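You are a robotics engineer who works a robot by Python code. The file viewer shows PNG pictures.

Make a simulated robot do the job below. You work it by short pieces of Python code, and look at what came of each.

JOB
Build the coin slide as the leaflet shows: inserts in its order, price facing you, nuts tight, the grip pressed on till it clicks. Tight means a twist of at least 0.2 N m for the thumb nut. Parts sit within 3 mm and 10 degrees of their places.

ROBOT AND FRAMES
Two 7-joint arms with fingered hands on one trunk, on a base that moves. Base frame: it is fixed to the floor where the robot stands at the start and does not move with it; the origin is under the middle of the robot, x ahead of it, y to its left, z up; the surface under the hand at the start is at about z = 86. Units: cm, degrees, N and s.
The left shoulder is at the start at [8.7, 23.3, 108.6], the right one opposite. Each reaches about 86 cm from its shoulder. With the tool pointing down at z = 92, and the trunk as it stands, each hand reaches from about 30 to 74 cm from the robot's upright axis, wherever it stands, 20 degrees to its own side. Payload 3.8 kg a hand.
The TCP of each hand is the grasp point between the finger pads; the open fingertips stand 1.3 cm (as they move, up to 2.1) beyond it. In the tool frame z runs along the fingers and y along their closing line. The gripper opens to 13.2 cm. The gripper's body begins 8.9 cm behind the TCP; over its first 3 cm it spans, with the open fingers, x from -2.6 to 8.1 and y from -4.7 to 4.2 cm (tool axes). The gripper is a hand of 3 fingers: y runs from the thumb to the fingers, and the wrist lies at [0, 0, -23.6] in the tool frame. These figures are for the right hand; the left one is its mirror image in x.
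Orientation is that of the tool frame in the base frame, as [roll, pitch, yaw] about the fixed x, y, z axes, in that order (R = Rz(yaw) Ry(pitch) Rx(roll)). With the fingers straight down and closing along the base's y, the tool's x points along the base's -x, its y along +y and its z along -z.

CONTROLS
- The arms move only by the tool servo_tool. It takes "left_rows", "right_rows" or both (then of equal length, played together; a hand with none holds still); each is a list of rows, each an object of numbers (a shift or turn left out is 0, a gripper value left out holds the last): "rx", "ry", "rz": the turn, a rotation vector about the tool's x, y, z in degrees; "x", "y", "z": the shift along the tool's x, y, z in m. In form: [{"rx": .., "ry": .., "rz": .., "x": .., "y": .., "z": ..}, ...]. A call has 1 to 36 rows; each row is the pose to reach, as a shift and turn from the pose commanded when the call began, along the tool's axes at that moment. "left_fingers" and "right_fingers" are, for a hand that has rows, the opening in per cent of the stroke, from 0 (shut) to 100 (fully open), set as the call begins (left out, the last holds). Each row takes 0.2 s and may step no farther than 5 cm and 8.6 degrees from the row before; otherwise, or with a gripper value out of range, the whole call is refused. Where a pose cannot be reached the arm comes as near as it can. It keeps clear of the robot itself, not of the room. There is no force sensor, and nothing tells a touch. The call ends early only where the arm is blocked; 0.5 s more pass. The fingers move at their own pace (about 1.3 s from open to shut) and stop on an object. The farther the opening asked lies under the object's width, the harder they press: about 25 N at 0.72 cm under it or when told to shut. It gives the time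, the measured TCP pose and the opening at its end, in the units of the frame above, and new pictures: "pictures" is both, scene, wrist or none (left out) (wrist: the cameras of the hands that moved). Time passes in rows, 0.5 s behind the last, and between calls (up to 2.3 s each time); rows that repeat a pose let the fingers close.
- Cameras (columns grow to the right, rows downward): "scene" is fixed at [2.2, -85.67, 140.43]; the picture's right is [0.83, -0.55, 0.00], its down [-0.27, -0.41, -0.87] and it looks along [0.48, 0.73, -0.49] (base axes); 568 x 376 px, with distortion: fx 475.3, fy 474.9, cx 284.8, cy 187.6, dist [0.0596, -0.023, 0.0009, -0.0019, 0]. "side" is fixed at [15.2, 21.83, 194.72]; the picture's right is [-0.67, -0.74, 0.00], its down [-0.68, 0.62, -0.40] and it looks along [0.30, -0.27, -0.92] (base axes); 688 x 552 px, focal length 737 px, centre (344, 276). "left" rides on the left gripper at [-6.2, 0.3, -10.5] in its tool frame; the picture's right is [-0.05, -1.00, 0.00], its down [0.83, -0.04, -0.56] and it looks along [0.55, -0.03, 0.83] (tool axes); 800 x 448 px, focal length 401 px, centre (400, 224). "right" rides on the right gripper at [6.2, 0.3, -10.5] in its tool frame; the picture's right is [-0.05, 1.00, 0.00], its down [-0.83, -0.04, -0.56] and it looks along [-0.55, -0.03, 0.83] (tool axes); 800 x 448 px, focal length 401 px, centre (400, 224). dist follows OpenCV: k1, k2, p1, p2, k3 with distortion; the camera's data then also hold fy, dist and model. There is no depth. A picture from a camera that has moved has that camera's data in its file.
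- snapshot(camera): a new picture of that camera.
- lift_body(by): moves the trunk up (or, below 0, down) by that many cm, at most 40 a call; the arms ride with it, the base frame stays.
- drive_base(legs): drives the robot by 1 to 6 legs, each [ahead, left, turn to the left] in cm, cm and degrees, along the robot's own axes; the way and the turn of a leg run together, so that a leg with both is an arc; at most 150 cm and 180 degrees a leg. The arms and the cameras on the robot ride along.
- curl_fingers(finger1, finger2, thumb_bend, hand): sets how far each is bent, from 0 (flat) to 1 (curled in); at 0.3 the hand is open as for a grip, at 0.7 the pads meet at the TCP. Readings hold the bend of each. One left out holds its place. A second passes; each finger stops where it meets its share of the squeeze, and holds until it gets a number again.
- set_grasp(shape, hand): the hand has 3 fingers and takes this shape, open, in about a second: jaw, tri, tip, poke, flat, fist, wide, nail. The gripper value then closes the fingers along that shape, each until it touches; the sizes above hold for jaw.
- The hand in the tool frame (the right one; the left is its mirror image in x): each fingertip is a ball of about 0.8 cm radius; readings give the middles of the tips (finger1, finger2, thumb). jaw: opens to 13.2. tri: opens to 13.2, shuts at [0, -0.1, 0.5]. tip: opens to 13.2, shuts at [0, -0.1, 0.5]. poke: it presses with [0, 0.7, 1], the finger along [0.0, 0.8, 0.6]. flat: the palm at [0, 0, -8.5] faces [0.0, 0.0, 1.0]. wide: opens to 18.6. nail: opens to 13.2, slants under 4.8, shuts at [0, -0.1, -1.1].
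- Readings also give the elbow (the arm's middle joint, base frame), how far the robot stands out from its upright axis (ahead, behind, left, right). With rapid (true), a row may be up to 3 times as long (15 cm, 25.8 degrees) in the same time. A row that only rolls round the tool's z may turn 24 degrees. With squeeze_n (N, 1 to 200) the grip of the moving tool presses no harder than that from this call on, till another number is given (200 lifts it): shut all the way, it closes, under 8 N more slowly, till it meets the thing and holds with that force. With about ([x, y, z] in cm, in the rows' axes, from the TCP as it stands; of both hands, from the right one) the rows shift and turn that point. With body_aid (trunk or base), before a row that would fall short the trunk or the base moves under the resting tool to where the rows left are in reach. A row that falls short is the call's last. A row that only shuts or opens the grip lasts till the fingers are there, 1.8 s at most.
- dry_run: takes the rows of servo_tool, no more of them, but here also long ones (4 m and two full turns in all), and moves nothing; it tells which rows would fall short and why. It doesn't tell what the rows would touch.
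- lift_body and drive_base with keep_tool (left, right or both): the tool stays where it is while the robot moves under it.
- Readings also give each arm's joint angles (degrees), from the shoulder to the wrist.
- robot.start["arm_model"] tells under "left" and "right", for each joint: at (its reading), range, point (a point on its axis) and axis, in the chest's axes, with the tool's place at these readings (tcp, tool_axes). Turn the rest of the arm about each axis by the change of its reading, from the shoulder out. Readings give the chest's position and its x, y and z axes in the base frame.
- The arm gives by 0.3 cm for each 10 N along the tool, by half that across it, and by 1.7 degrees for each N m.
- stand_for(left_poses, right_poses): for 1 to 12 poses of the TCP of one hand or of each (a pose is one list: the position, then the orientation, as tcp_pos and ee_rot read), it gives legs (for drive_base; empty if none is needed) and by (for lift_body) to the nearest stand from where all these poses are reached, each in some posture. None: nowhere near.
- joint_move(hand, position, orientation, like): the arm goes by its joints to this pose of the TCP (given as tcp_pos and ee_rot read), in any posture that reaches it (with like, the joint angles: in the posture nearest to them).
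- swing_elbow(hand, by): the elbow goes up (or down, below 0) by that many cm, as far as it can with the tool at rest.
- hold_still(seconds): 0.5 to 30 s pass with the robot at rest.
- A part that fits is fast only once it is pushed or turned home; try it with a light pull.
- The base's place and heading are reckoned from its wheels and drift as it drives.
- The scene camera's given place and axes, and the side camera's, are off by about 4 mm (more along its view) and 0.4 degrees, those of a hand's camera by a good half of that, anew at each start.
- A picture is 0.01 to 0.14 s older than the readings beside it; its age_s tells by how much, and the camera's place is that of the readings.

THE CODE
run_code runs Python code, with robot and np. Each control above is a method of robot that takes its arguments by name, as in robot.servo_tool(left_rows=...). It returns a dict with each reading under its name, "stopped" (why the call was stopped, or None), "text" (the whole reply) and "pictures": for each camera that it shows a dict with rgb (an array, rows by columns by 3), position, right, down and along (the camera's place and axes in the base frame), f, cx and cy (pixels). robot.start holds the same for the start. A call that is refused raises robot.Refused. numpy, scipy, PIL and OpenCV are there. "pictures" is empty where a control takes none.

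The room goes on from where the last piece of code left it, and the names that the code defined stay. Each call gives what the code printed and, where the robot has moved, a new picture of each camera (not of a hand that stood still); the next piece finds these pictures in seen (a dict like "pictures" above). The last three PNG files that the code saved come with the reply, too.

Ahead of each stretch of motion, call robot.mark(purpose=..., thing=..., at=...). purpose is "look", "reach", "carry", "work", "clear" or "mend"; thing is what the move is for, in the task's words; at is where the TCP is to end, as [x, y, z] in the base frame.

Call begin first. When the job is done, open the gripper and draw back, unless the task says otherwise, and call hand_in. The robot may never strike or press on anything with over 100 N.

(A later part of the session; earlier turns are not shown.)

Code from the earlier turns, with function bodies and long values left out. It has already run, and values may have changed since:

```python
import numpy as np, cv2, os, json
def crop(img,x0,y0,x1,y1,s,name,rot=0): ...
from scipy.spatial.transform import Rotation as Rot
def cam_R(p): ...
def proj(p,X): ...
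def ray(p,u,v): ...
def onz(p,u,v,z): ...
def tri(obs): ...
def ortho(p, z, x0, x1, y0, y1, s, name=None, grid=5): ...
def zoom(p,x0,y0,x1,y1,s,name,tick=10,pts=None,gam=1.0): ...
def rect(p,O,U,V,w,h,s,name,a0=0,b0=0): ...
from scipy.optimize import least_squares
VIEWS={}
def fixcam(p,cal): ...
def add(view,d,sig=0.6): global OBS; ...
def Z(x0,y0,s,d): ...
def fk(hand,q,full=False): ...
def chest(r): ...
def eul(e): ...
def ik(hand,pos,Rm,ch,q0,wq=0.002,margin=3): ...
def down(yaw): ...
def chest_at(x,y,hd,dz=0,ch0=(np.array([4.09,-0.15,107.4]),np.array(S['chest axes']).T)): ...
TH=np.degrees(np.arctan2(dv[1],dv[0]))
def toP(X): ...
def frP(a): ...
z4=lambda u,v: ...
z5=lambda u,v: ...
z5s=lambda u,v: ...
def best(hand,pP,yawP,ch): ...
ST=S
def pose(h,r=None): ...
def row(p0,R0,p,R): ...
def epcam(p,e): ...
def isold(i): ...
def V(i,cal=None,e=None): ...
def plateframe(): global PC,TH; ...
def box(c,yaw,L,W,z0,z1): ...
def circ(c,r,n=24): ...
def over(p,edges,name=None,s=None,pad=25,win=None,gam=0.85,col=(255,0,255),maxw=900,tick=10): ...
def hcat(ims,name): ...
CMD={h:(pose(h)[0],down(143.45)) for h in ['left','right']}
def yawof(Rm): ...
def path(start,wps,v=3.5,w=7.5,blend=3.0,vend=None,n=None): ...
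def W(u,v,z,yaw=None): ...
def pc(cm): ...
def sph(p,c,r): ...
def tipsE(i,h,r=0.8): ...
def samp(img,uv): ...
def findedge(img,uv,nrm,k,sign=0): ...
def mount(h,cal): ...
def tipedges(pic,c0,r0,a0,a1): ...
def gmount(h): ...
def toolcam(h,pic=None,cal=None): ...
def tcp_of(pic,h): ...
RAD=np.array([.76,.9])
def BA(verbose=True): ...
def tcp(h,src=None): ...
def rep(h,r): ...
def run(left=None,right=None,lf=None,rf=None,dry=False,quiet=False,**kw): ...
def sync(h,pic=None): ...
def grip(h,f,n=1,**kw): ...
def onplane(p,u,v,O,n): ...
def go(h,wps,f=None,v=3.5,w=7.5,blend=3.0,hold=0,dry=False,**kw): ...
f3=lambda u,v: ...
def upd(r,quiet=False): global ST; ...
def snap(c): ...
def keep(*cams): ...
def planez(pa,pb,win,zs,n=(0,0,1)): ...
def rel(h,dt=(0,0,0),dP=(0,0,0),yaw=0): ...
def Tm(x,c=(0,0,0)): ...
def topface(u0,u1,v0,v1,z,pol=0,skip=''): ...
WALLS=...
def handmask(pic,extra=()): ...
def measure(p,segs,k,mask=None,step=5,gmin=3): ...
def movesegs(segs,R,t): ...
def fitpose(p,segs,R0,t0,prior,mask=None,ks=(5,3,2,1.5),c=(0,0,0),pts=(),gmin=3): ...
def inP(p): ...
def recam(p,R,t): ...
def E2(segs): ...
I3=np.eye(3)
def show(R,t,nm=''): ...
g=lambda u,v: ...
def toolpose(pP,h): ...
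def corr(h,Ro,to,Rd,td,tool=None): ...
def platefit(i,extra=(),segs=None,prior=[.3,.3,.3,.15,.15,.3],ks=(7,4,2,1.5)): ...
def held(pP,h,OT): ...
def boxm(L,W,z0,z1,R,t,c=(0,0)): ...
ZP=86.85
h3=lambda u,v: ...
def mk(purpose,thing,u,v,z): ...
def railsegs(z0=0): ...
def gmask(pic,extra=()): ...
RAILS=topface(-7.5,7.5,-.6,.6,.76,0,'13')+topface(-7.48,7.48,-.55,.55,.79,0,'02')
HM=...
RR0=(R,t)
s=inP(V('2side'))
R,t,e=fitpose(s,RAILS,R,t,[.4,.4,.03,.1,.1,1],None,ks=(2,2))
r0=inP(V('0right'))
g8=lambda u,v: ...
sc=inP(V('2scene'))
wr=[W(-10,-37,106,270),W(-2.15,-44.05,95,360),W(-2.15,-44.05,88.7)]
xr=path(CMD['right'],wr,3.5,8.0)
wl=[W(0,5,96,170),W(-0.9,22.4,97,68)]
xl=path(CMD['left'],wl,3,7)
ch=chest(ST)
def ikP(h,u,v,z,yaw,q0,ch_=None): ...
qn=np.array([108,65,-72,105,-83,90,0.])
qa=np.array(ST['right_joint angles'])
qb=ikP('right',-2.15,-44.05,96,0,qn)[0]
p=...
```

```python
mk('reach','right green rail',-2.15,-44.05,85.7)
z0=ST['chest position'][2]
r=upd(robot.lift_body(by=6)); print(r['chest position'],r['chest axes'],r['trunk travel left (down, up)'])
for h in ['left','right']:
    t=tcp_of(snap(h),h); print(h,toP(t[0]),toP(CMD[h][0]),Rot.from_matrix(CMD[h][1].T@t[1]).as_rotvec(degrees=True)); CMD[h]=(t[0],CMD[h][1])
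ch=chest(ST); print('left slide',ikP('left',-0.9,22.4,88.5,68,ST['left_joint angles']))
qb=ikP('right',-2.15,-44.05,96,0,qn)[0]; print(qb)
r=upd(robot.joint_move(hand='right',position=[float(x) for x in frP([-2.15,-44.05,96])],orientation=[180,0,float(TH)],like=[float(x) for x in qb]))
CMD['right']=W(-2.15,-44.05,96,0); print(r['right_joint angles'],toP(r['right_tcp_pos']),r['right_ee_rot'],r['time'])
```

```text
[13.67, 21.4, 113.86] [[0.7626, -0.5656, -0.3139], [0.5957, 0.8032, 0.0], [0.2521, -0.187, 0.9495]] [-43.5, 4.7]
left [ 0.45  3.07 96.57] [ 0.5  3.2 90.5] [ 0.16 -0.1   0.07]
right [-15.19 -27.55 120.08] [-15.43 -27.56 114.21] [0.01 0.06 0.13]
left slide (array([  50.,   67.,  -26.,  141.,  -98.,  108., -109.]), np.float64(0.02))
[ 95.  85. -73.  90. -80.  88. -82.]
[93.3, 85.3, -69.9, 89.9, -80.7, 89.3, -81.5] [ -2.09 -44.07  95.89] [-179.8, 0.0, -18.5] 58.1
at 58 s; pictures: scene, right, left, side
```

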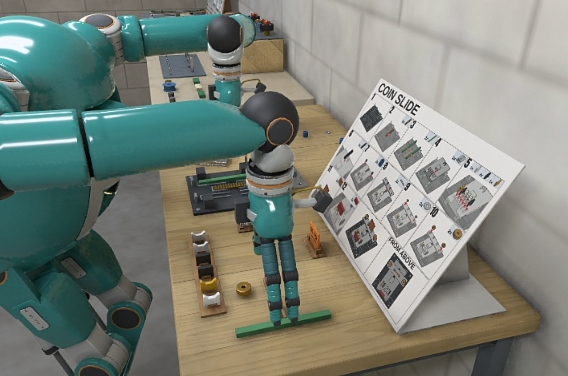

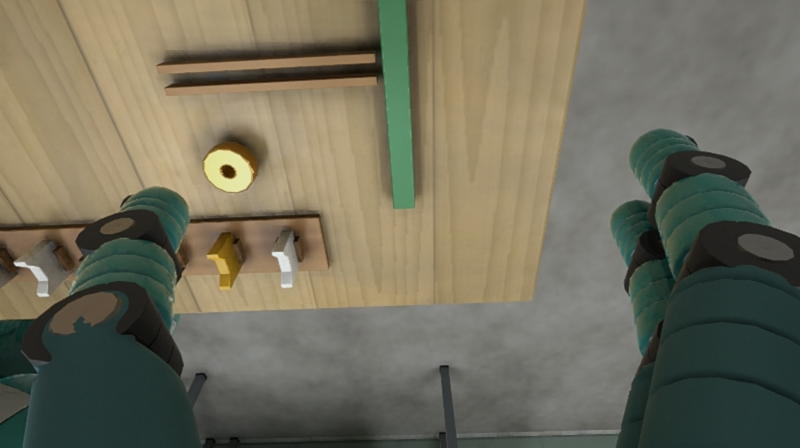

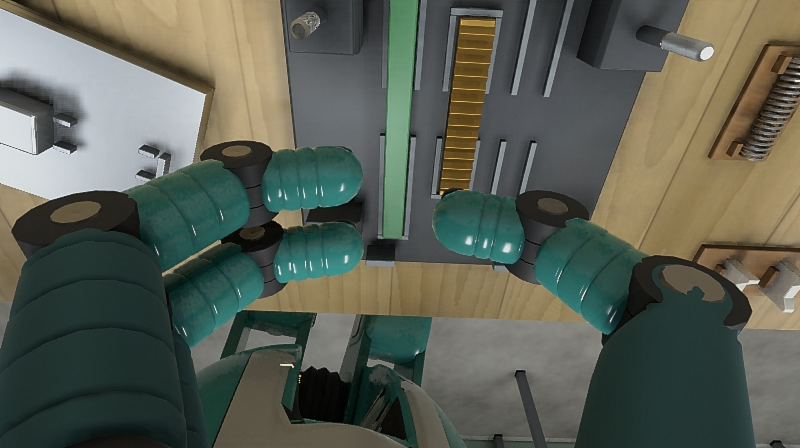

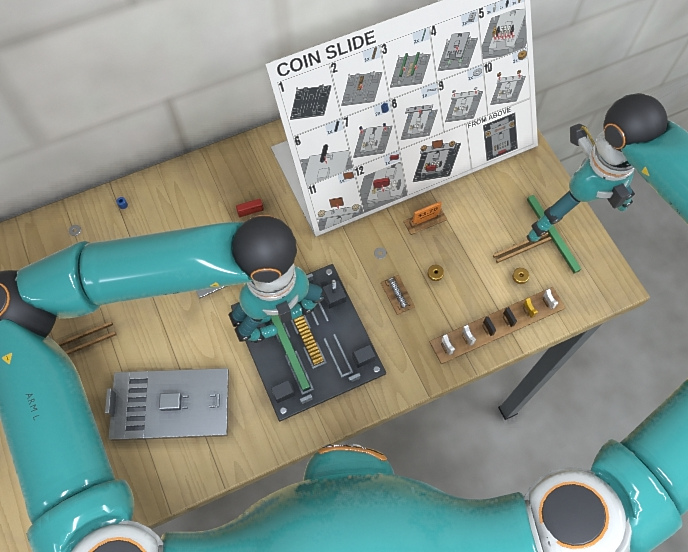

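```python
keep('right','left')
r=upd(robot.set_grasp(shape='nail',hand='right')); r=upd(robot.set_grasp(shape='jaw',hand='left'))
xl=path(CMD['left'],[W(-0.6,18,97.5,95),W(-0.9,22.4,95,68)],3,8); xr=path(CMD['right'],[W(-2.15,-44.05,88.5)],n=len(xl)); print(len(xl))
run(left=xl+[W(-0.9,22.4,91,68),W(-0.9,22.4,88.3,68)],dry=True)
r=run(left=xl,right=xr,lf=pc(3.6),rf=pc(2.3)); i=keep('right','left')
```

```text
kept ['23right', '23left']
17
every row is in reach
left t=63.7 P=[-0.79 22.55 95.03] yawP=67.83 act-cmd(P)=[0.11 0.15 0.03] rot=[-0.31 -0.2   0.17] gap=3.81 q=[74.5, 84.3, -42.6, 141.5, -80.7, 93.7, -107.8] tips=[[-1.24, 2.6, 0.54], [1.16, 2.63, 0.49], [-0.07, -2.82, 0.4]] chz=114.12
right t=63.7 P=[ -2.13 -44.01  88.53] yawP=359.72 act-cmd(P)=[0.02 0.04 0.03] rot=[-0.01  0.11  0.28] gap=2.31 q=[85.3, 82.5, -72.0, 90.0, -84.4, 80.1, -80.9] tips=[[1.15, 1.92, -1.07], [-1.17, 1.91, -1.1], [0.02, -2.04, -1.17]] chz=114.12
kept ['24right', '24left']
at 64 s; pictures: scene, right, left, side
```

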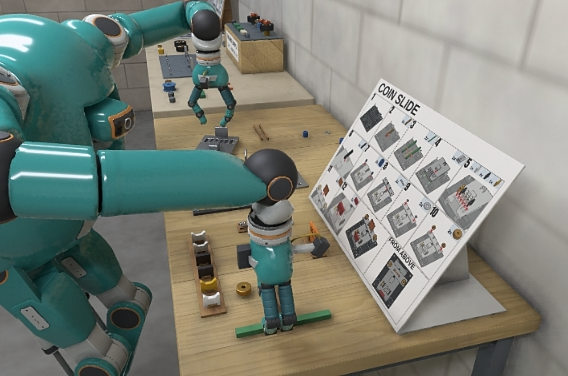

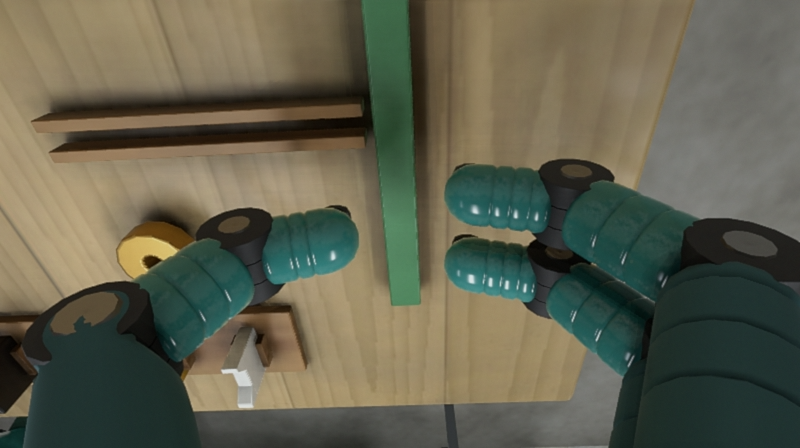

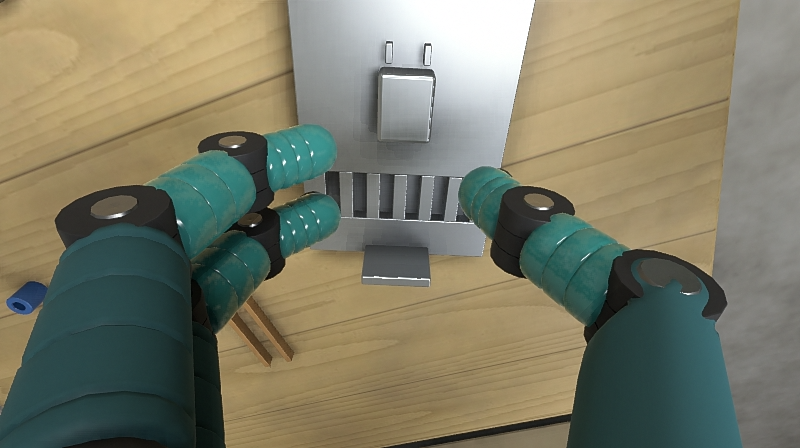

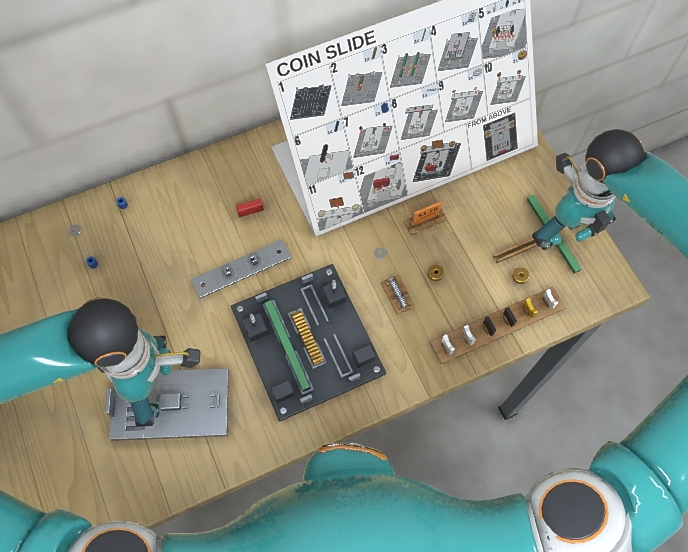

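```python
pic=VIEWS['24right']['pic']; tc=toolcam('right',pic)
p=inP(V('24right')); R,t,e=fitpose(p,RAILS,*RR0,[.3,.3,.03,.1,.2,1],handmask(p),ks=(8,4,2)); show(R,t,'rail'); Rt,tt=toolpose(p,'right'); show(Rt.T@R,Rt.T@(t-tt),'in tool')
a=over(tc,[e for k,tp in enumerate(ST['right_fingertips']) for e in sph(tc,np.array(tp),RAD[int(k==2)])]+boxm(15,1.2,0,.8,Rt.T@R,Rt.T@(t-tt)),win=[280,130,530,320],s=3)
s=inP(V('2side')); s['rgb']=snap('side')['rgb']
b=over(s,boxm(15,1.2,0,.8,I3,np.array([0,3.2,ZP])),s=5,pad=12)
hcat([a,b],'a.png')
```

```text
fit [-0.37  0.23  0.    0.   -0.06  0.07] sd [0.04 0.01 0.03 0.1  0.22 0.08] n 77 med 0.49 
rail t [ -0.21 -43.89  86.  ] rpy [ 0.01 -0.05  0.05]
in tool t [ 1.92 -0.13  2.53] rpy [-179.99   -0.05   -0.33]
at 64 s; pictures: a.png
```

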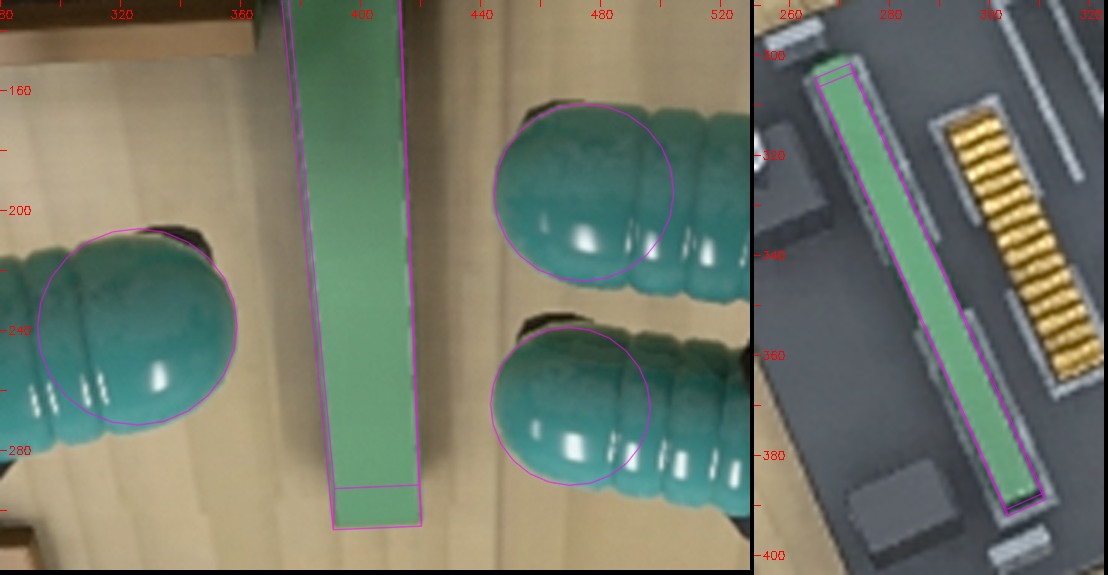

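```python
acc=np.mean([snap('side')['rgb'].astype(float) for _ in range(4)],0).astype(np.uint8)
s=inP(V('2side')); s['rgb']=acc
R,t,e=fitpose(s,[w for w in WALLS if w[0][1]<2],I3,np.zeros(3),[.3,.3,.02,.02,.02,.3],None,c=(0,0,87),ks=(1.2,1,1)); sP=recam(s,R,t)
e=boxm(15,1.2,0,.8,I3,np.array([0,3.2,ZP]))+E2(WALLS)
hcat([over(sP,e,win=[254,292,284,322],s=14),over(sP,[],win=[254,292,284,322],s=14),over(sP,e,win=[294,375,324,405],s=14)],'a.png')
p=inP(V('23left')); R,t,e=fitpose(p,[w for w in WALLS],I3,np.zeros(3),[.3,.3,.3,.1,.1,.3],handmask(p),c=(0,0,87),ks=(6,3,1.5)); pP=recam(p,R,t)
R,t,e=fitpose(pP,RAILS,I3,np.array([0,3.2,ZP]),[.3,.2,.2,.5,2,1],handmask(p),ks=(3,2,1.5)); show(R,t)
pP2=platefit('22left',HM); R,t,e=fitpose(pP2,RAILS,I3,np.array([0,3.2,ZP]),[.3,.2,.2,.5,2,1],handmask(pP2),ks=(3,2,1.5)); show(R,t)
```

```text
fit [ 0.01  0.    0.   -0.   -0.   -0.09] sd [0.03 0.01 0.02 0.02 0.02 0.16] n 106 med 0.25 
fit [-0.15 -0.01 -0.01 -0.01 -0.02  0.03] sd [0.01 0.   0.02 0.1  0.09 0.04] n 386 med 0.25 
fit [ 0.36  0.01 -0.15 -0.    6.16  0.32] sd [0.18 0.01 0.16 0.5  2.47 0.08] n 81 med 0.22 
 t [ 0.36  3.21 86.7 ] rpy [0.02 6.16 0.32]
fit [-0.07  0.01  0.04  0.02  0.03  0.04] sd [0.01 0.   0.01 0.12 0.08 0.04] n 445 med 0.30 
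fit [-1.13  0.02 -0.62  0.   -4.42  0.2 ] sd [0.2  0.01 0.1  0.5  1.2  0.07] n 105 med 0.21 
 t [-1.13  3.22 86.23] rpy [-0.01 -4.42  0.2 ]
at 64 s; pictures: a.png
```

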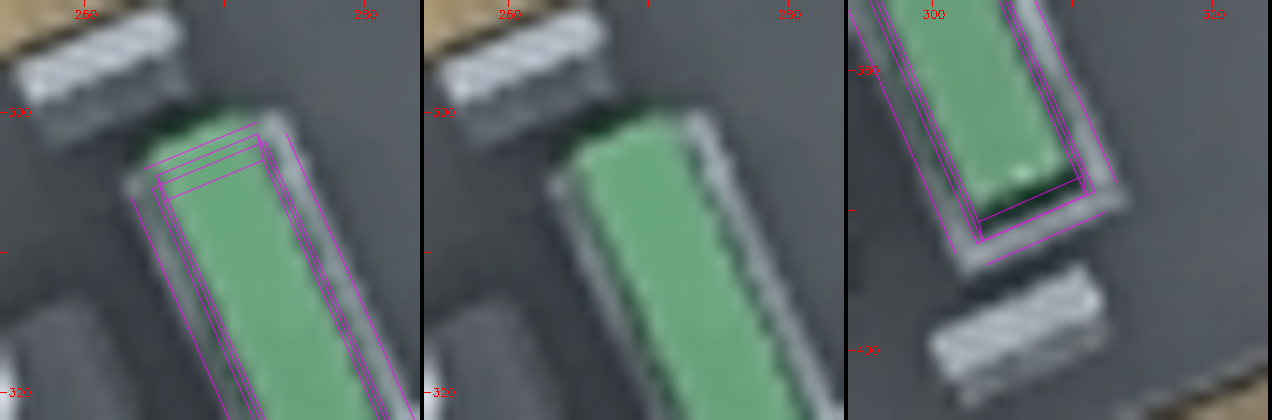

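```python
r=go('right',[rel('right',dP=(-0.25,0.1,-2.95),yaw=0.3)],v=1.2)
r=grip('right',0,squeeze_n=8); ia=keep('right')
mk('carry','right green rail',-2.1,-3.2,86.9)
r=go('right',[rel('right',dP=(0,0,3.0))],v=0.8); i=keep('right')
```

```text
right t=64.9 P=[ -2.3  -43.88  85.67] yawP=0.19 act-cmd(P)=[0.1  0.07 0.12] rot=[0.09 0.08 0.11] gap=2.32 q=[82.5, 81.4, -72.7, 90.1, -86.0, 76.8, -80.9] tips=[[1.15, 1.92, -1.07], [-1.17, 1.91, -1.1], [0.02, -2.04, -1.17]] chz=114.13
right t=65.6 P=[ -2.28 -43.87  85.71] yawP=0.18 act-cmd(P)=[0.12 0.08 0.16] rot=[0.07 0.14 0.12] gap=1.25 q=[82.5, 81.4, -72.7, 90.1, -86.0, 76.8, -80.9] tips=[[1.19, 1.39, -1.08], [-1.2, 1.3, -1.11], [-0.04, -1.53, -1.3]] chz=114.13
kept ['25right']
right t=67.1 P=[ -2.35 -43.85  88.45] yawP=0.30 act-cmd(P)=[ 0.05  0.1  -0.1 ] rot=[0.08 0.07 0.  ] gap=0.86 q=[84.6, 82.9, -71.3, 90.8, -84.6, 80.1, -81.0] tips=[[1.2, 1.05, -1.16], [-1.19, 1.13, -1.04], [0.01, -1.4, -1.3]] chz=114.12
kept ['26right']
at 67 s; pictures: scene, right, side
```

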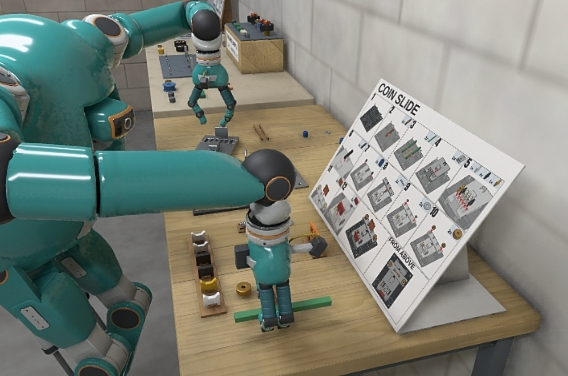

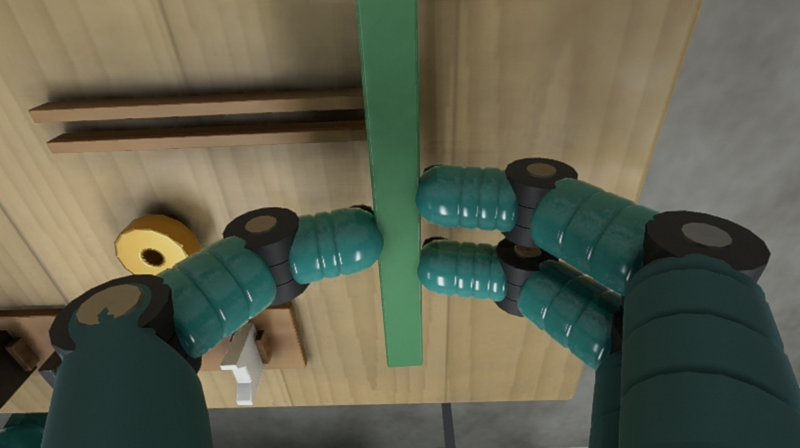

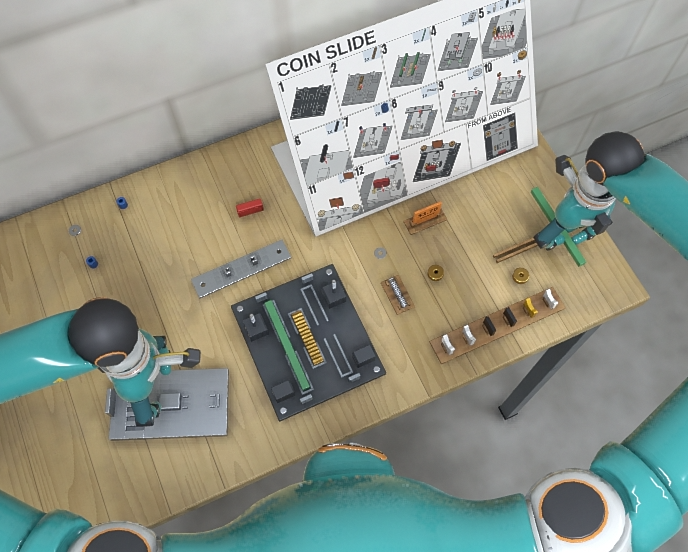

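```python
r=go('right',[W(-2.3,-42,96),W(-2.1,-6,96.5,0),W(-2.1,-3.2,93),W(-2.1,-3.2,88.3)],v=3.5,blend=3.5); i=keep('right')
HMR=[[(800-x,y+15) for x,y in poly] for poly in HM]
pP=platefit(i,HMR+[[(352,0),(422,0),(426,370),(384,370)]])
over(pP,E2(WALLS)+boxm(15,1.2,0,.8,I3,np.array([0,3.2,ZP])),'a.png',win=[60,0,460,400],s=2.5,gam=.6);
```

```text
right t=70.9 P=[-2.09 -3.19 88.24] yawP=0.22 act-cmd(P)=[ 0.01  0.01 -0.06] rot=[ 0.12  0.05 -0.22] gap=0.86 q=[102.1, 40.0, -77.7, 112.5, -92.0, 84.9, -14.2] tips=[[1.2, 1.05, -1.16], [-1.19, 1.13, -1.04], [0.01, -1.4, -1.3]] chz=113.88
kept ['27right']
fit [-0.05 -0.06  0.12  0.21  0.02 -0.19] sd [0.01 0.   0.01 0.23 0.11 0.05] n 180 med 0.26 
a.png win [60, 0, 460, 400] s 2.5
at 71 s; pictures: scene, right, side, a.png
```

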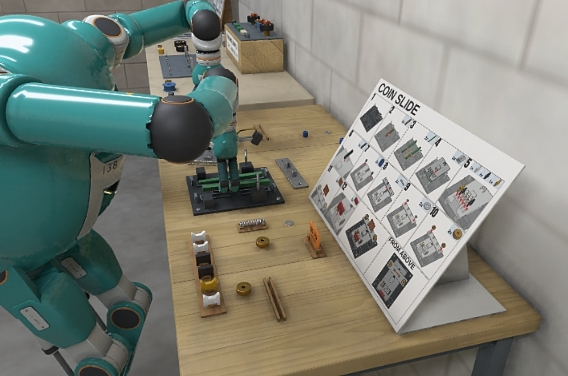

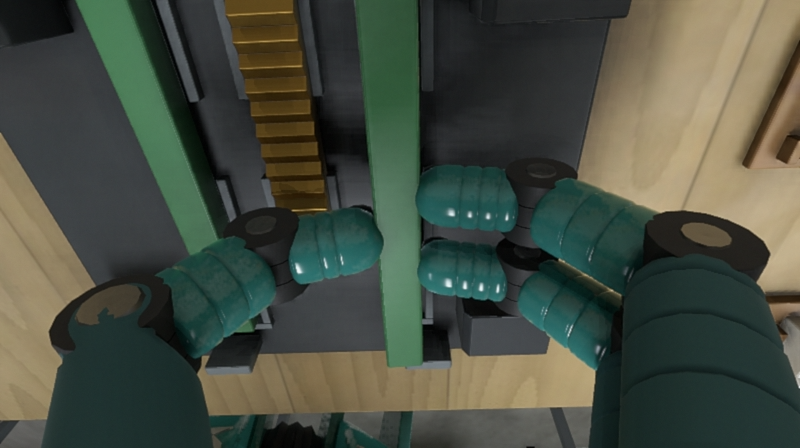

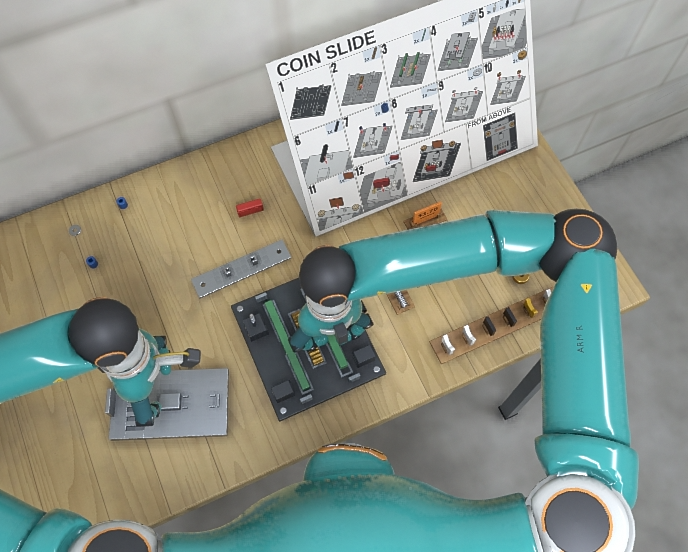

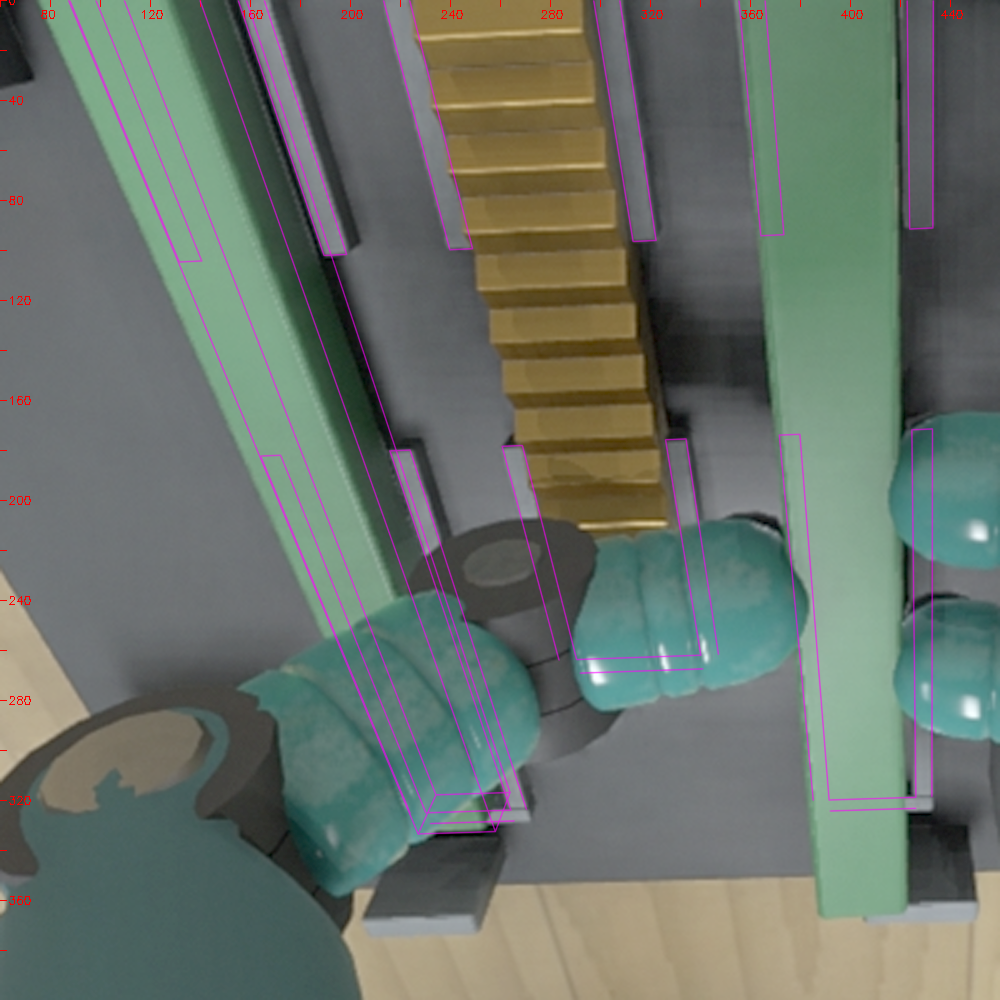

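```python
FR=eul([180,0,0])
tc=toolcam('right',VIEWS['25right']['pic']); m=handmask(tc)
R,t,e=fitpose(tc,RAILS,FR,np.array([2.05,0,-0.32]),[.5,.3,.02,.1,.1,1],m,ks=(8,4,2,2)); show(R,t,'on table')
tc=toolcam('right',VIEWS['27right']['pic']); m=handmask(tc)
RAILT=fitpose(tc,RAILS,R,t,[.02,.1,.04,2,.6,1],m,ks=(6,3,2,2))[:2]; show(*RAILT,'now')
Ro,to,tt=held(pP,'right',RAILT)
tg=corr('right',Ro,to,eul([Rot.from_matrix(Ro).as_euler('xyz',degrees=True)[0],1.5,0]),[0,-3.2,87.5],tt)
r=go('right',[tg],v=0.6); i=keep('right')
RM=HMR+[[(352,0),(422,0),(426,370),(384,370)],[(40,0),(150,0),(260,300),(200,300)]]
pP=platefit(i,RM); Ro,to,tt=held(pP,'right',RAILT)
over(pP,E2(WALLS)+boxm(15,1.2,0,.8,Ro,to),'a.png',win=[200,0,480,400],s=2.5,gam=.6);
```

```text
fit [ 0.13 -0.02  0.13  0.   -0.01 -0.36] sd [0.07 0.   0.05 0.1  0.1  0.07] n 64 med 0.31 
on table t [ 2.18  0.02 -0.45] rpy [-180.      0.01    0.36]
fit [-0.    0.06  0.1   1.15  0.27  0.2 ] sd [0.02 0.03 0.04 2.06 0.39 0.07] n 51 med 0.42 
now t [ 2.18 -0.05 -0.55] rpy [-178.85   -0.26    0.15]
tool t [-2.03 -3.13 88.12] rpy [179.91  -0.07   0.42]
part t [ 0.15 -3.06 88.68] rpy [1.06 0.19 0.26]
right t=71.9 P=[-2.08 -3.35 87.2 ] yawP=359.73 act-cmd(P)=[ 0.18 -0.03  0.03] rot=[-0.07  0.31  0.01] gap=0.8 q=[101.1, 39.5, -78.5, 111.5, -92.3, 84.6, -14.4] tips=[[1.2, 1.07, -1.23], [-1.19, 1.13, -1.04], [-0.04, -1.38, -1.14]] chz=113.88
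kept ['28right']
fit [ 0.09 -0.08  0.25  0.89 -0.02 -0.29] sd [0.01 0.   0.01 0.28 0.1  0.05] n 155 med 0.25 
tool t [-2.15 -3.28 87.01] rpy [179.04   1.02   0.  ]
part t [ 0.04 -3.22 87.52] rpy [ 0.19  1.28 -0.16]
a.png win [200, 0, 480, 400] s 2.5
at 72 s; pictures: scene, right, side, a.png
```

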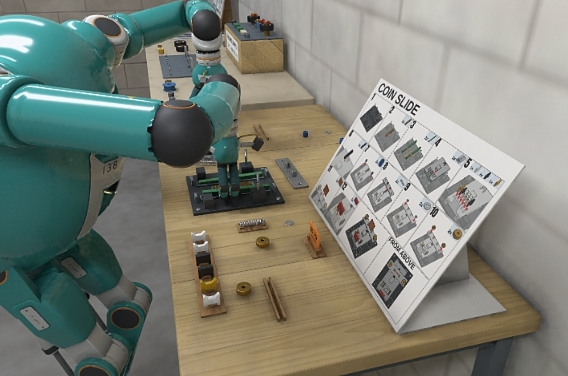

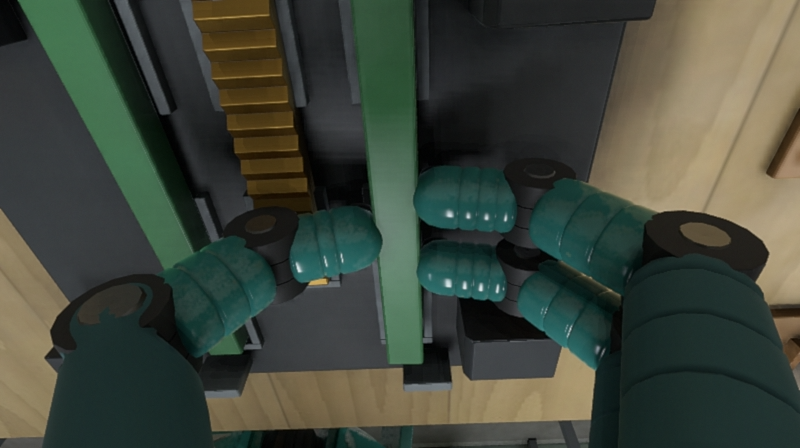

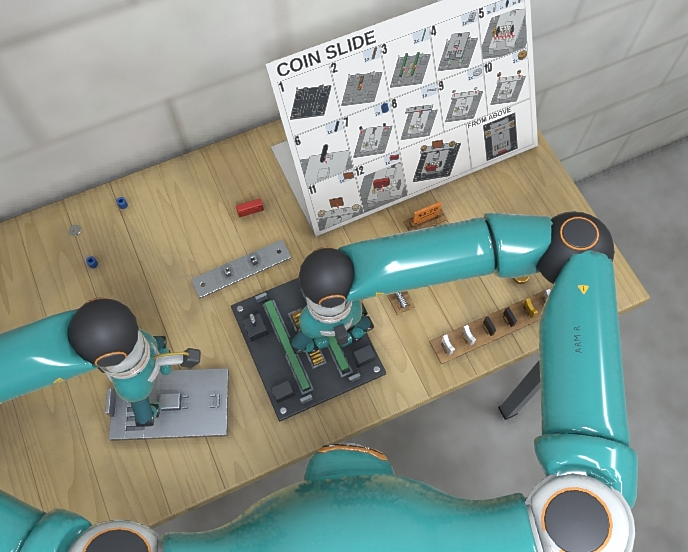

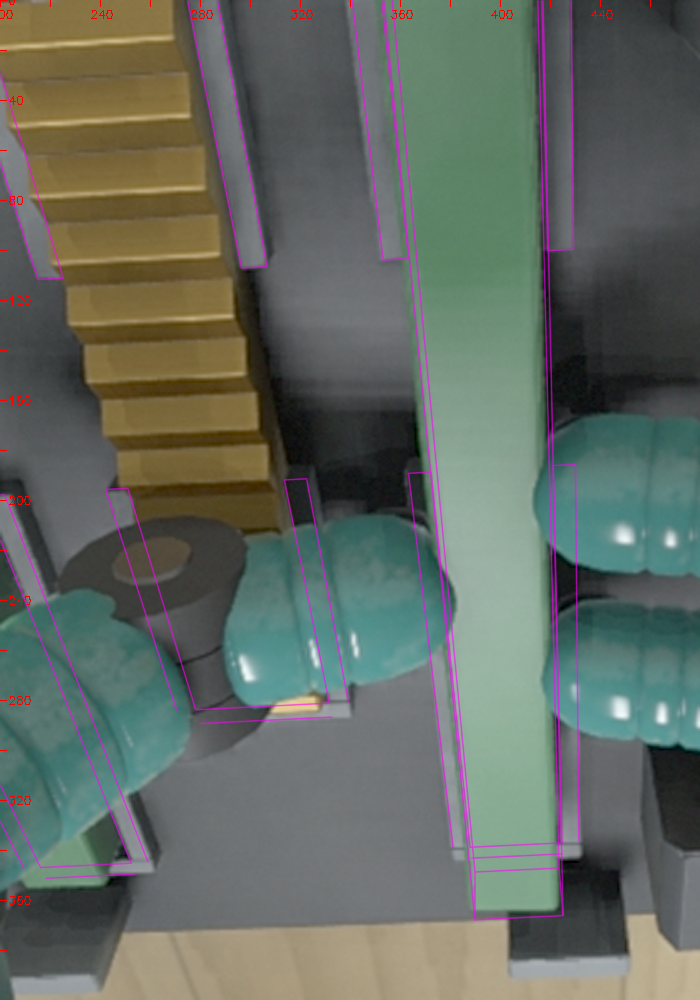

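```python
def fitmulti(items,R0,t0,prior,c=(0,0,0),nit=4):
    """items: (p,segs,mask,k,sigma)"""
    x=np.zeros(6); prior=np.array(prior,float)
    def RT(x):
        R,t=Tm(x,c); return R0@R,R0@t+t0
    for it in range(nit):
        R,t=RT(x); M=[]
        for p,segs,mask,k,sg in items:
            ok,e,n,X=measure(p,movesegs(segs,R,t),max(1.25,k*0.7**it),mask,step=3 if p['f']>450 else 5); M.append((p,(X[ok]-t)@R,e[ok],n[ok],sg))
        def f(x):
            R,t=RT(x); return np.concatenate([((proj(p,Xm@R.T+t)-e)*n).sum(1)/sg for p,Xm,e,n,sg in M if len(Xm)]+[x/prior]*3)
        s=least_squares(f,x,loss='soft_l1',f_scale=1.0); x=s.x
    print('fit',x,'sd',np.sqrt(np.diag(np.linalg.inv(s.jac.T@s.jac))),'n',[len(m[1]) for m in M])
    return RT(x)
SP=dict(sP)
def sideP(n=3):
    q=dict(SP); q['rgb']=np.mean([snap('side')['rgb'].astype(float) for _ in range(n)],0).astype(np.uint8); return q
s=sideP()
hcat([over(s,boxm(15,1.2,0,.8,Ro,to)+E2(WALLS),win=[328,352,360,384],s=12),over(s,[],win=[328,352,360,384],s=12),over(pP,boxm(15,1.2,0,.8,Ro,to),win=[370,320,440,380],s=6)],'a.png')
```

```text
at 72 s; pictures: a.png
```

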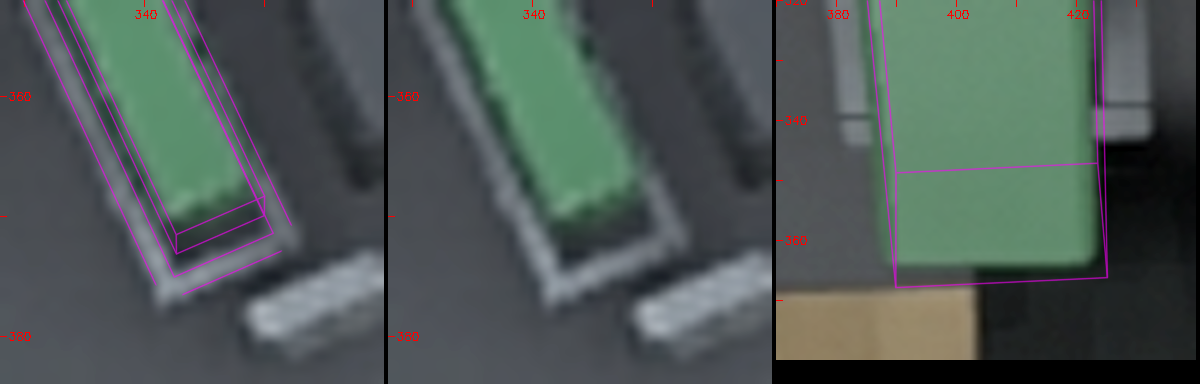

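```python
def rotabout(h,c,yaw=0,dP=(0,0,0),roll=0,pitch=0):
    p,Rm=CMD[h]; Rz=eul([0,0,TH]); dR=Rz@eul([roll,pitch,yaw])@Rz.T; a=Rz@np.array(c,float)   # c: pivot relative to the TCP, plate axes
    return p+a-dR@a+Rz@np.array(dP,float), dR@Rm
a=rotabout('right',(2.2,0,0),0.35,(-0.19,0,-0.05)); b=(a[0]+[0,0,-.22],a[1])
r=run(right=[a,a,b]); i=keep('right')
pP=platefit(i,RM); Ro,to,tt=held(pP,'right',RAILT); s=sideP()
E=boxm(15,1.2,0,.8,I3,np.array([0,-3.2,to[2]+.15]))
hcat([over(s,E+E2(WALLS),win=[328,352,360,384],s=12),over(pP,E+E2(WALLS),win=[330,0,450,380],s=2.5,gam=.6)],'a.png')
```

```text
right t=72.6 P=[-2.48 -3.12 87.1 ] yawP=359.78 act-cmd(P)=[-0.02  0.22  0.2 ] rot=[-0.02  0.26  0.31] gap=0.82 q=[100.9, 39.5, -78.5, 111.9, -92.5, 84.5, -14.0] tips=[[1.2, 1.07, -1.23], [-1.19, 1.13, -1.04], [-0.04, -1.38, -1.14]] chz=113.89
kept ['29right']
fit [ 0.03  0.08  0.17  1.45 -0.14 -0.12] sd [0.01 0.   0.01 0.3  0.14 0.05] n 114 med 0.11 
tool t [-2.5  -3.2  87.01] rpy [178.52   1.19  -0.13]
part t [-0.31 -3.15 87.52] rpy [-0.33  1.44 -0.29]
at 73 s; pictures: scene, side, a.png
```

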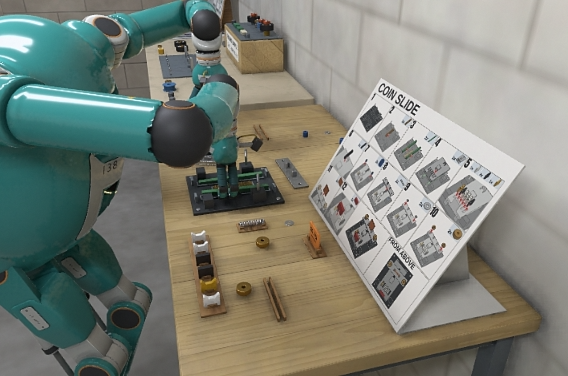

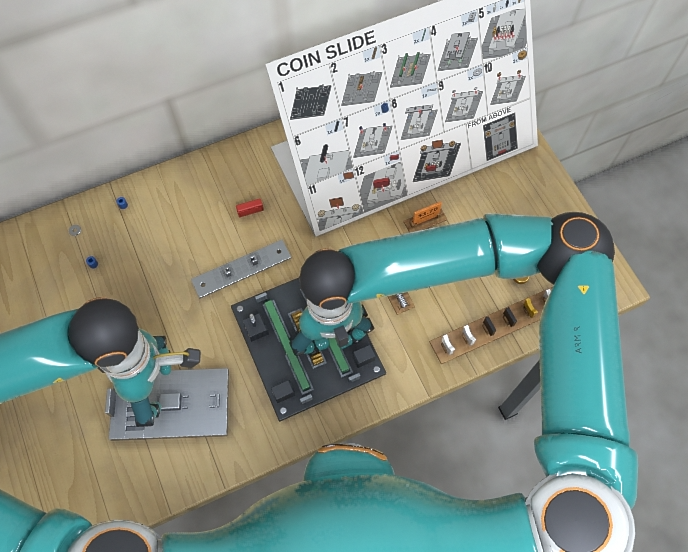

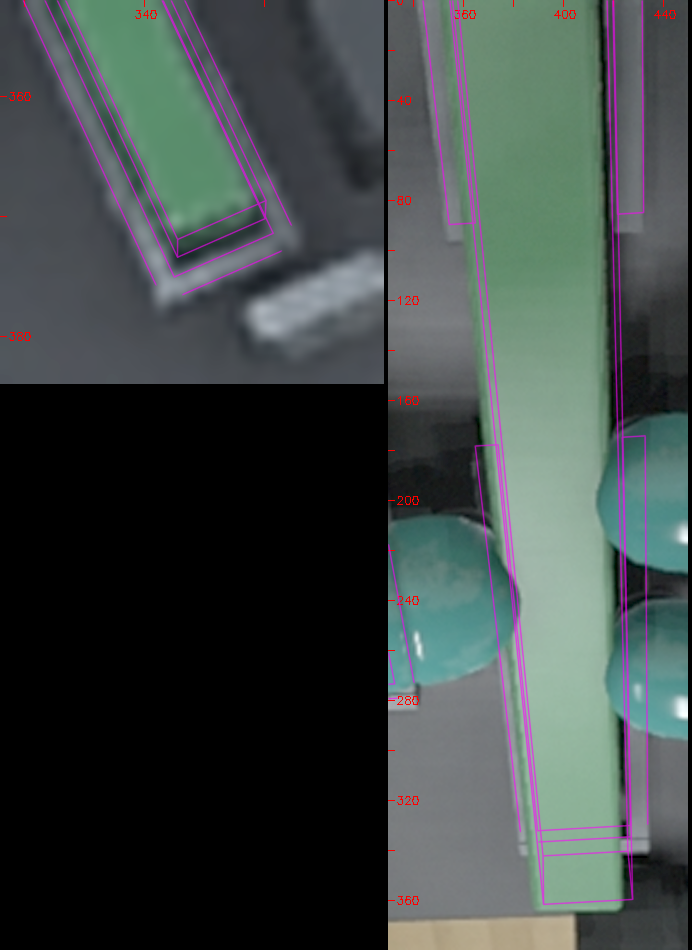

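```python
def platefit(i,extra=(),segs=None,prior=[.3,.3,.3,.1,.1,.3],ks=(7,4,2,1.5),t0=(0,0,0)):
    p=inP(V(i)); m=handmask(p,extra); R,t,e=fitpose(p,segs or WALLS,I3,np.array(t0,float),prior,m,c=(0,0,87),ks=ks); return recam(p,R,t)
pP=platefit(i,RM,t0=(-0.15,0.06,0.17),ks=(4,2,1.5))
tc=toolcam('right',VIEWS[i]['pic'])
RT2=fitpose(tc,RAILS,*RAILT,[.02,.1,.1,5,.6,1],handmask(tc),ks=(5,3,2,2))[:2]
Ro,to,tt=held(pP,'right',RT2); print(np.array([Ro@[a,b,0]+to for a in (7.5,-7.5) for b in (.6,-.6)]))
hcat([over(pP,boxm(15,1.2,0,.8,Ro,to)+E2(WALLS),win=[330,0,450,130],s=5,gam=.6),over(pP,boxm(15,1.2,0,.8,Ro,to)+E2(WALLS),win=[360,270,450,380],s=6,gam=.6)],'a.png')
```

```text
fit [ 0.03  0.02  0.01  1.02 -0.06 -0.14] sd [0.01 0.   0.01 0.3  0.11 0.05] n 132 med 0.22 
fit [-0.    0.26 -0.02 19.   -0.49  0.19] sd [0.02 0.02 0.07 1.43 0.51 0.09] n 63 med 0.23 
tool t [-2.34 -3.2  86.98] rpy [178.95   1.12  -0.1 ]
part t [-0.15 -2.89 87.48] rpy [19.1   0.86 -0.15]
[[ 7.35 -2.34 87.56]
 [ 7.34 -3.48 87.17]
 [-7.65 -2.3  87.78]
 [-7.66 -3.44 87.39]]
at 73 s; pictures: a.png
```

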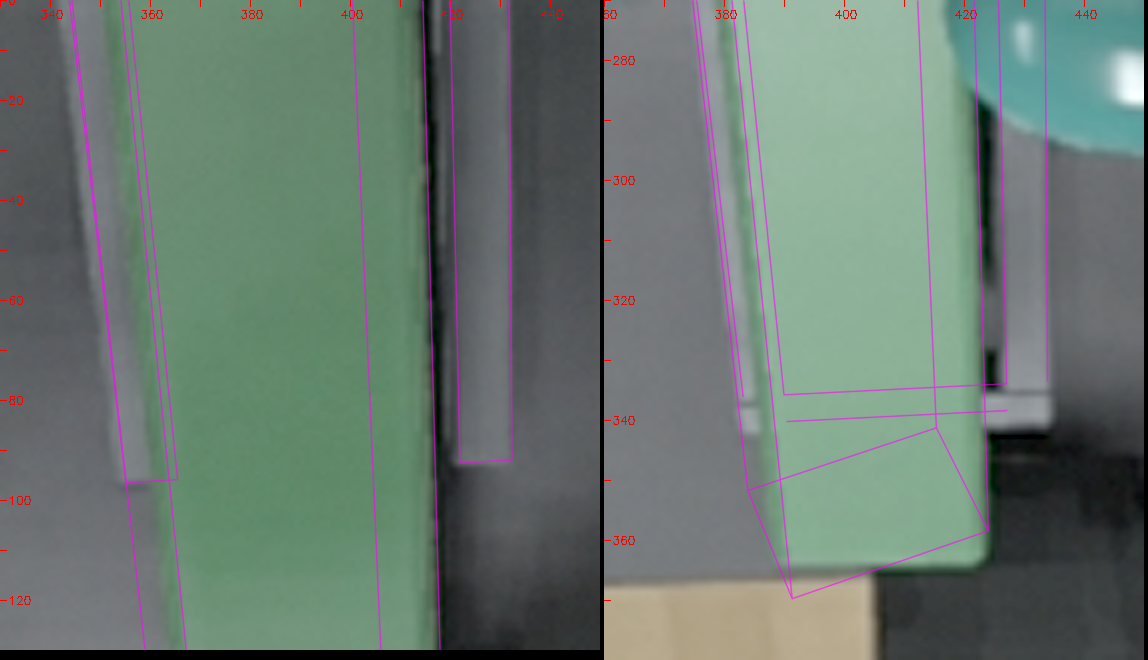

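```python
r=go('right',[rel('right',dP=(0,0,0.2))],v=0.3); i=keep('right')
pP=platefit(i,RM,t0=(-0.1,0.0,0.17),ks=(5,2,1.5)); Ro,to,tt=held(pP,'right',RAILT)
E=boxm(15,1.2,0,.8,eul([-2.5,1.4,0]),np.array([0,-3.2,to[2]-.05]))
hcat([over(pP,E+E2(WALLS),win=[330,0,450,130],s=4,gam=.6),over(pP,E+E2(WALLS),win=[360,270,450,380],s=5,gam=.6),over(sideP(),E,win=[328,352,360,384],s=12)],'a.png')
```

```text
right t=73.2 P=[-2.54 -3.12 87.12] yawP=359.77 act-cmd(P)=[-0.09  0.22  0.02] rot=[-0.03  0.2   0.32] gap=0.83 q=[101.0, 39.5, -78.5, 112.1, -92.4, 84.6, -13.9] tips=[[1.2, 1.07, -1.23], [-1.19, 1.13, -1.04], [-0.04, -1.38, -1.14]] chz=113.87
kept ['30right']
fit [-0.01  0.06  0.02  1.04 -0.03 -0.19] sd [0.01 0.   0.01 0.26 0.09 0.05] n 128 med 0.23 
tool t [-2.42 -3.19 86.99] rpy [178.92   1.15  -0.06]
part t [-0.22 -3.13 87.5 ] rpy [ 0.07  1.4  -0.22]
at 73 s; pictures: scene, side, a.png
```

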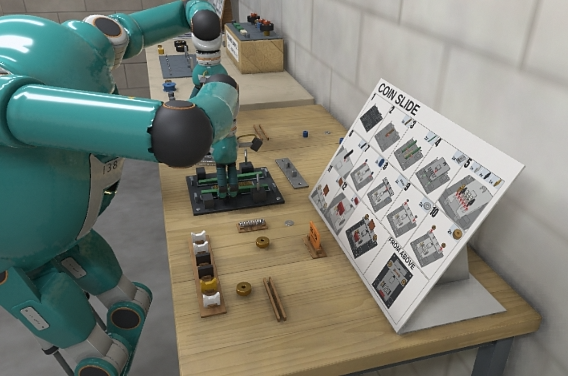

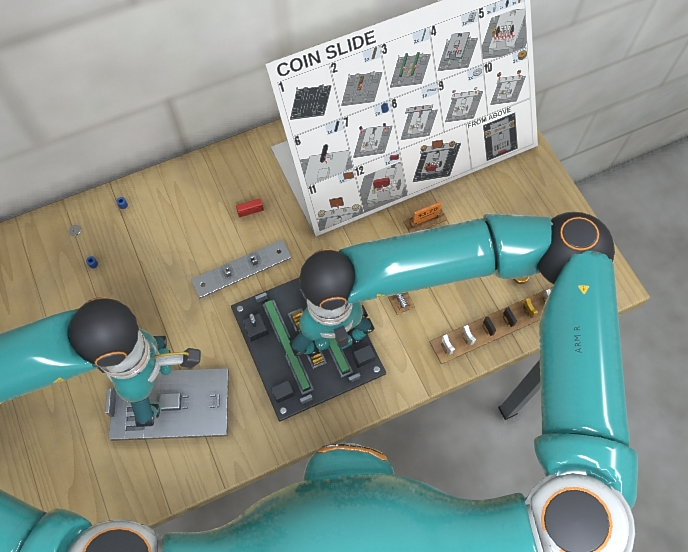

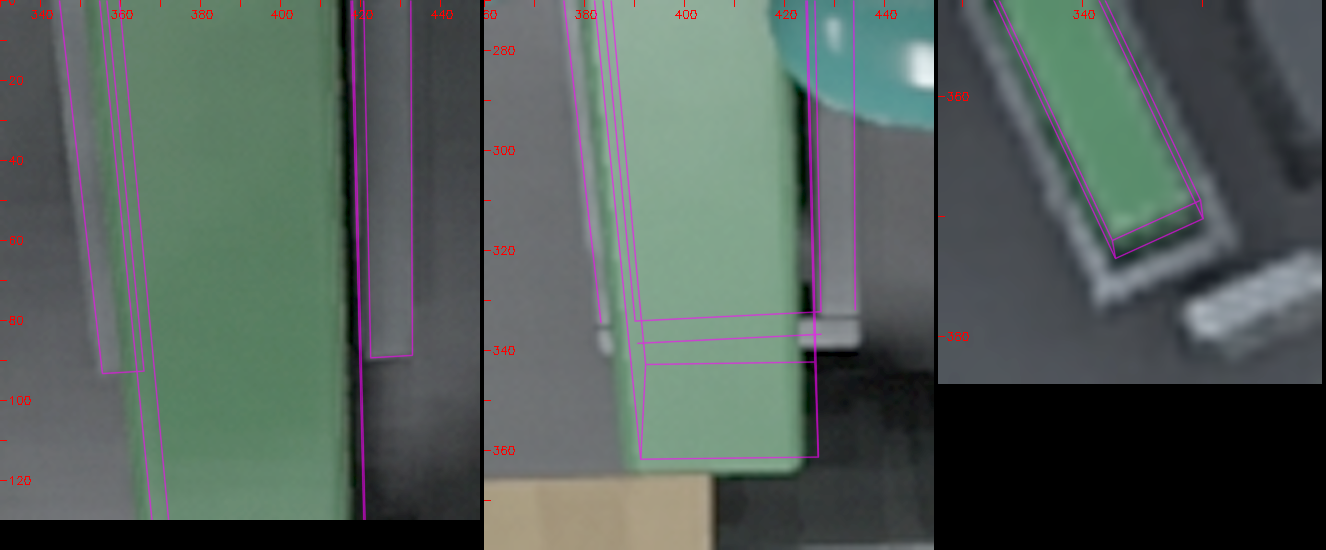

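```python
a=rel('right',dP=(0.08,-0.15,0),yaw=0.15); b=(a[0]+[0,0,-.35],a[1])
r=run(right=[a,a,a,b]); i=keep('right')
pP=platefit(i,RM,t0=(-0.1,0.0,0.17),ks=(5,2,1.5)); Ro,to,tt=held(pP,'right',RAILT)
E=boxm(15,1.2,0,.8,eul([-2.5,1.4,0]),np.array([0,-3.2,to[2]-.05]))
hcat([over(pP,E+E2(WALLS),win=[330,0,450,130],s=4,gam=.6),over(pP,E+E2(WALLS),win=[360,270,450,380],s=5,gam=.6),over(sideP(),E,win=[328,352,360,384],s=12)],'a.png')
```

```text
right t=74.3 P=[-2.35 -3.34 86.95] yawP=0.15 act-cmd(P)=[0.02 0.15 0.2 ] rot=[0.21 0.4  0.09] gap=0.83 q=[100.7, 39.8, -78.5, 112.0, -92.6, 84.3, -14.8] tips=[[1.2, 1.07, -1.23], [-1.19, 1.13, -1.04], [-0.04, -1.38, -1.14]] chz=113.89
kept ['31right']
fit [ 0.1  -0.01 -0.05  1.31 -0.09 -0.45] sd [0.01 0.   0.01 0.31 0.14 0.05] n 131 med 0.20 
tool t [-2.32 -3.35 86.91] rpy [178.89   1.01   0.58]
part t [-0.13 -3.27 87.43] rpy [0.04 1.27 0.42]
at 74 s; pictures: scene, side, a.png
```

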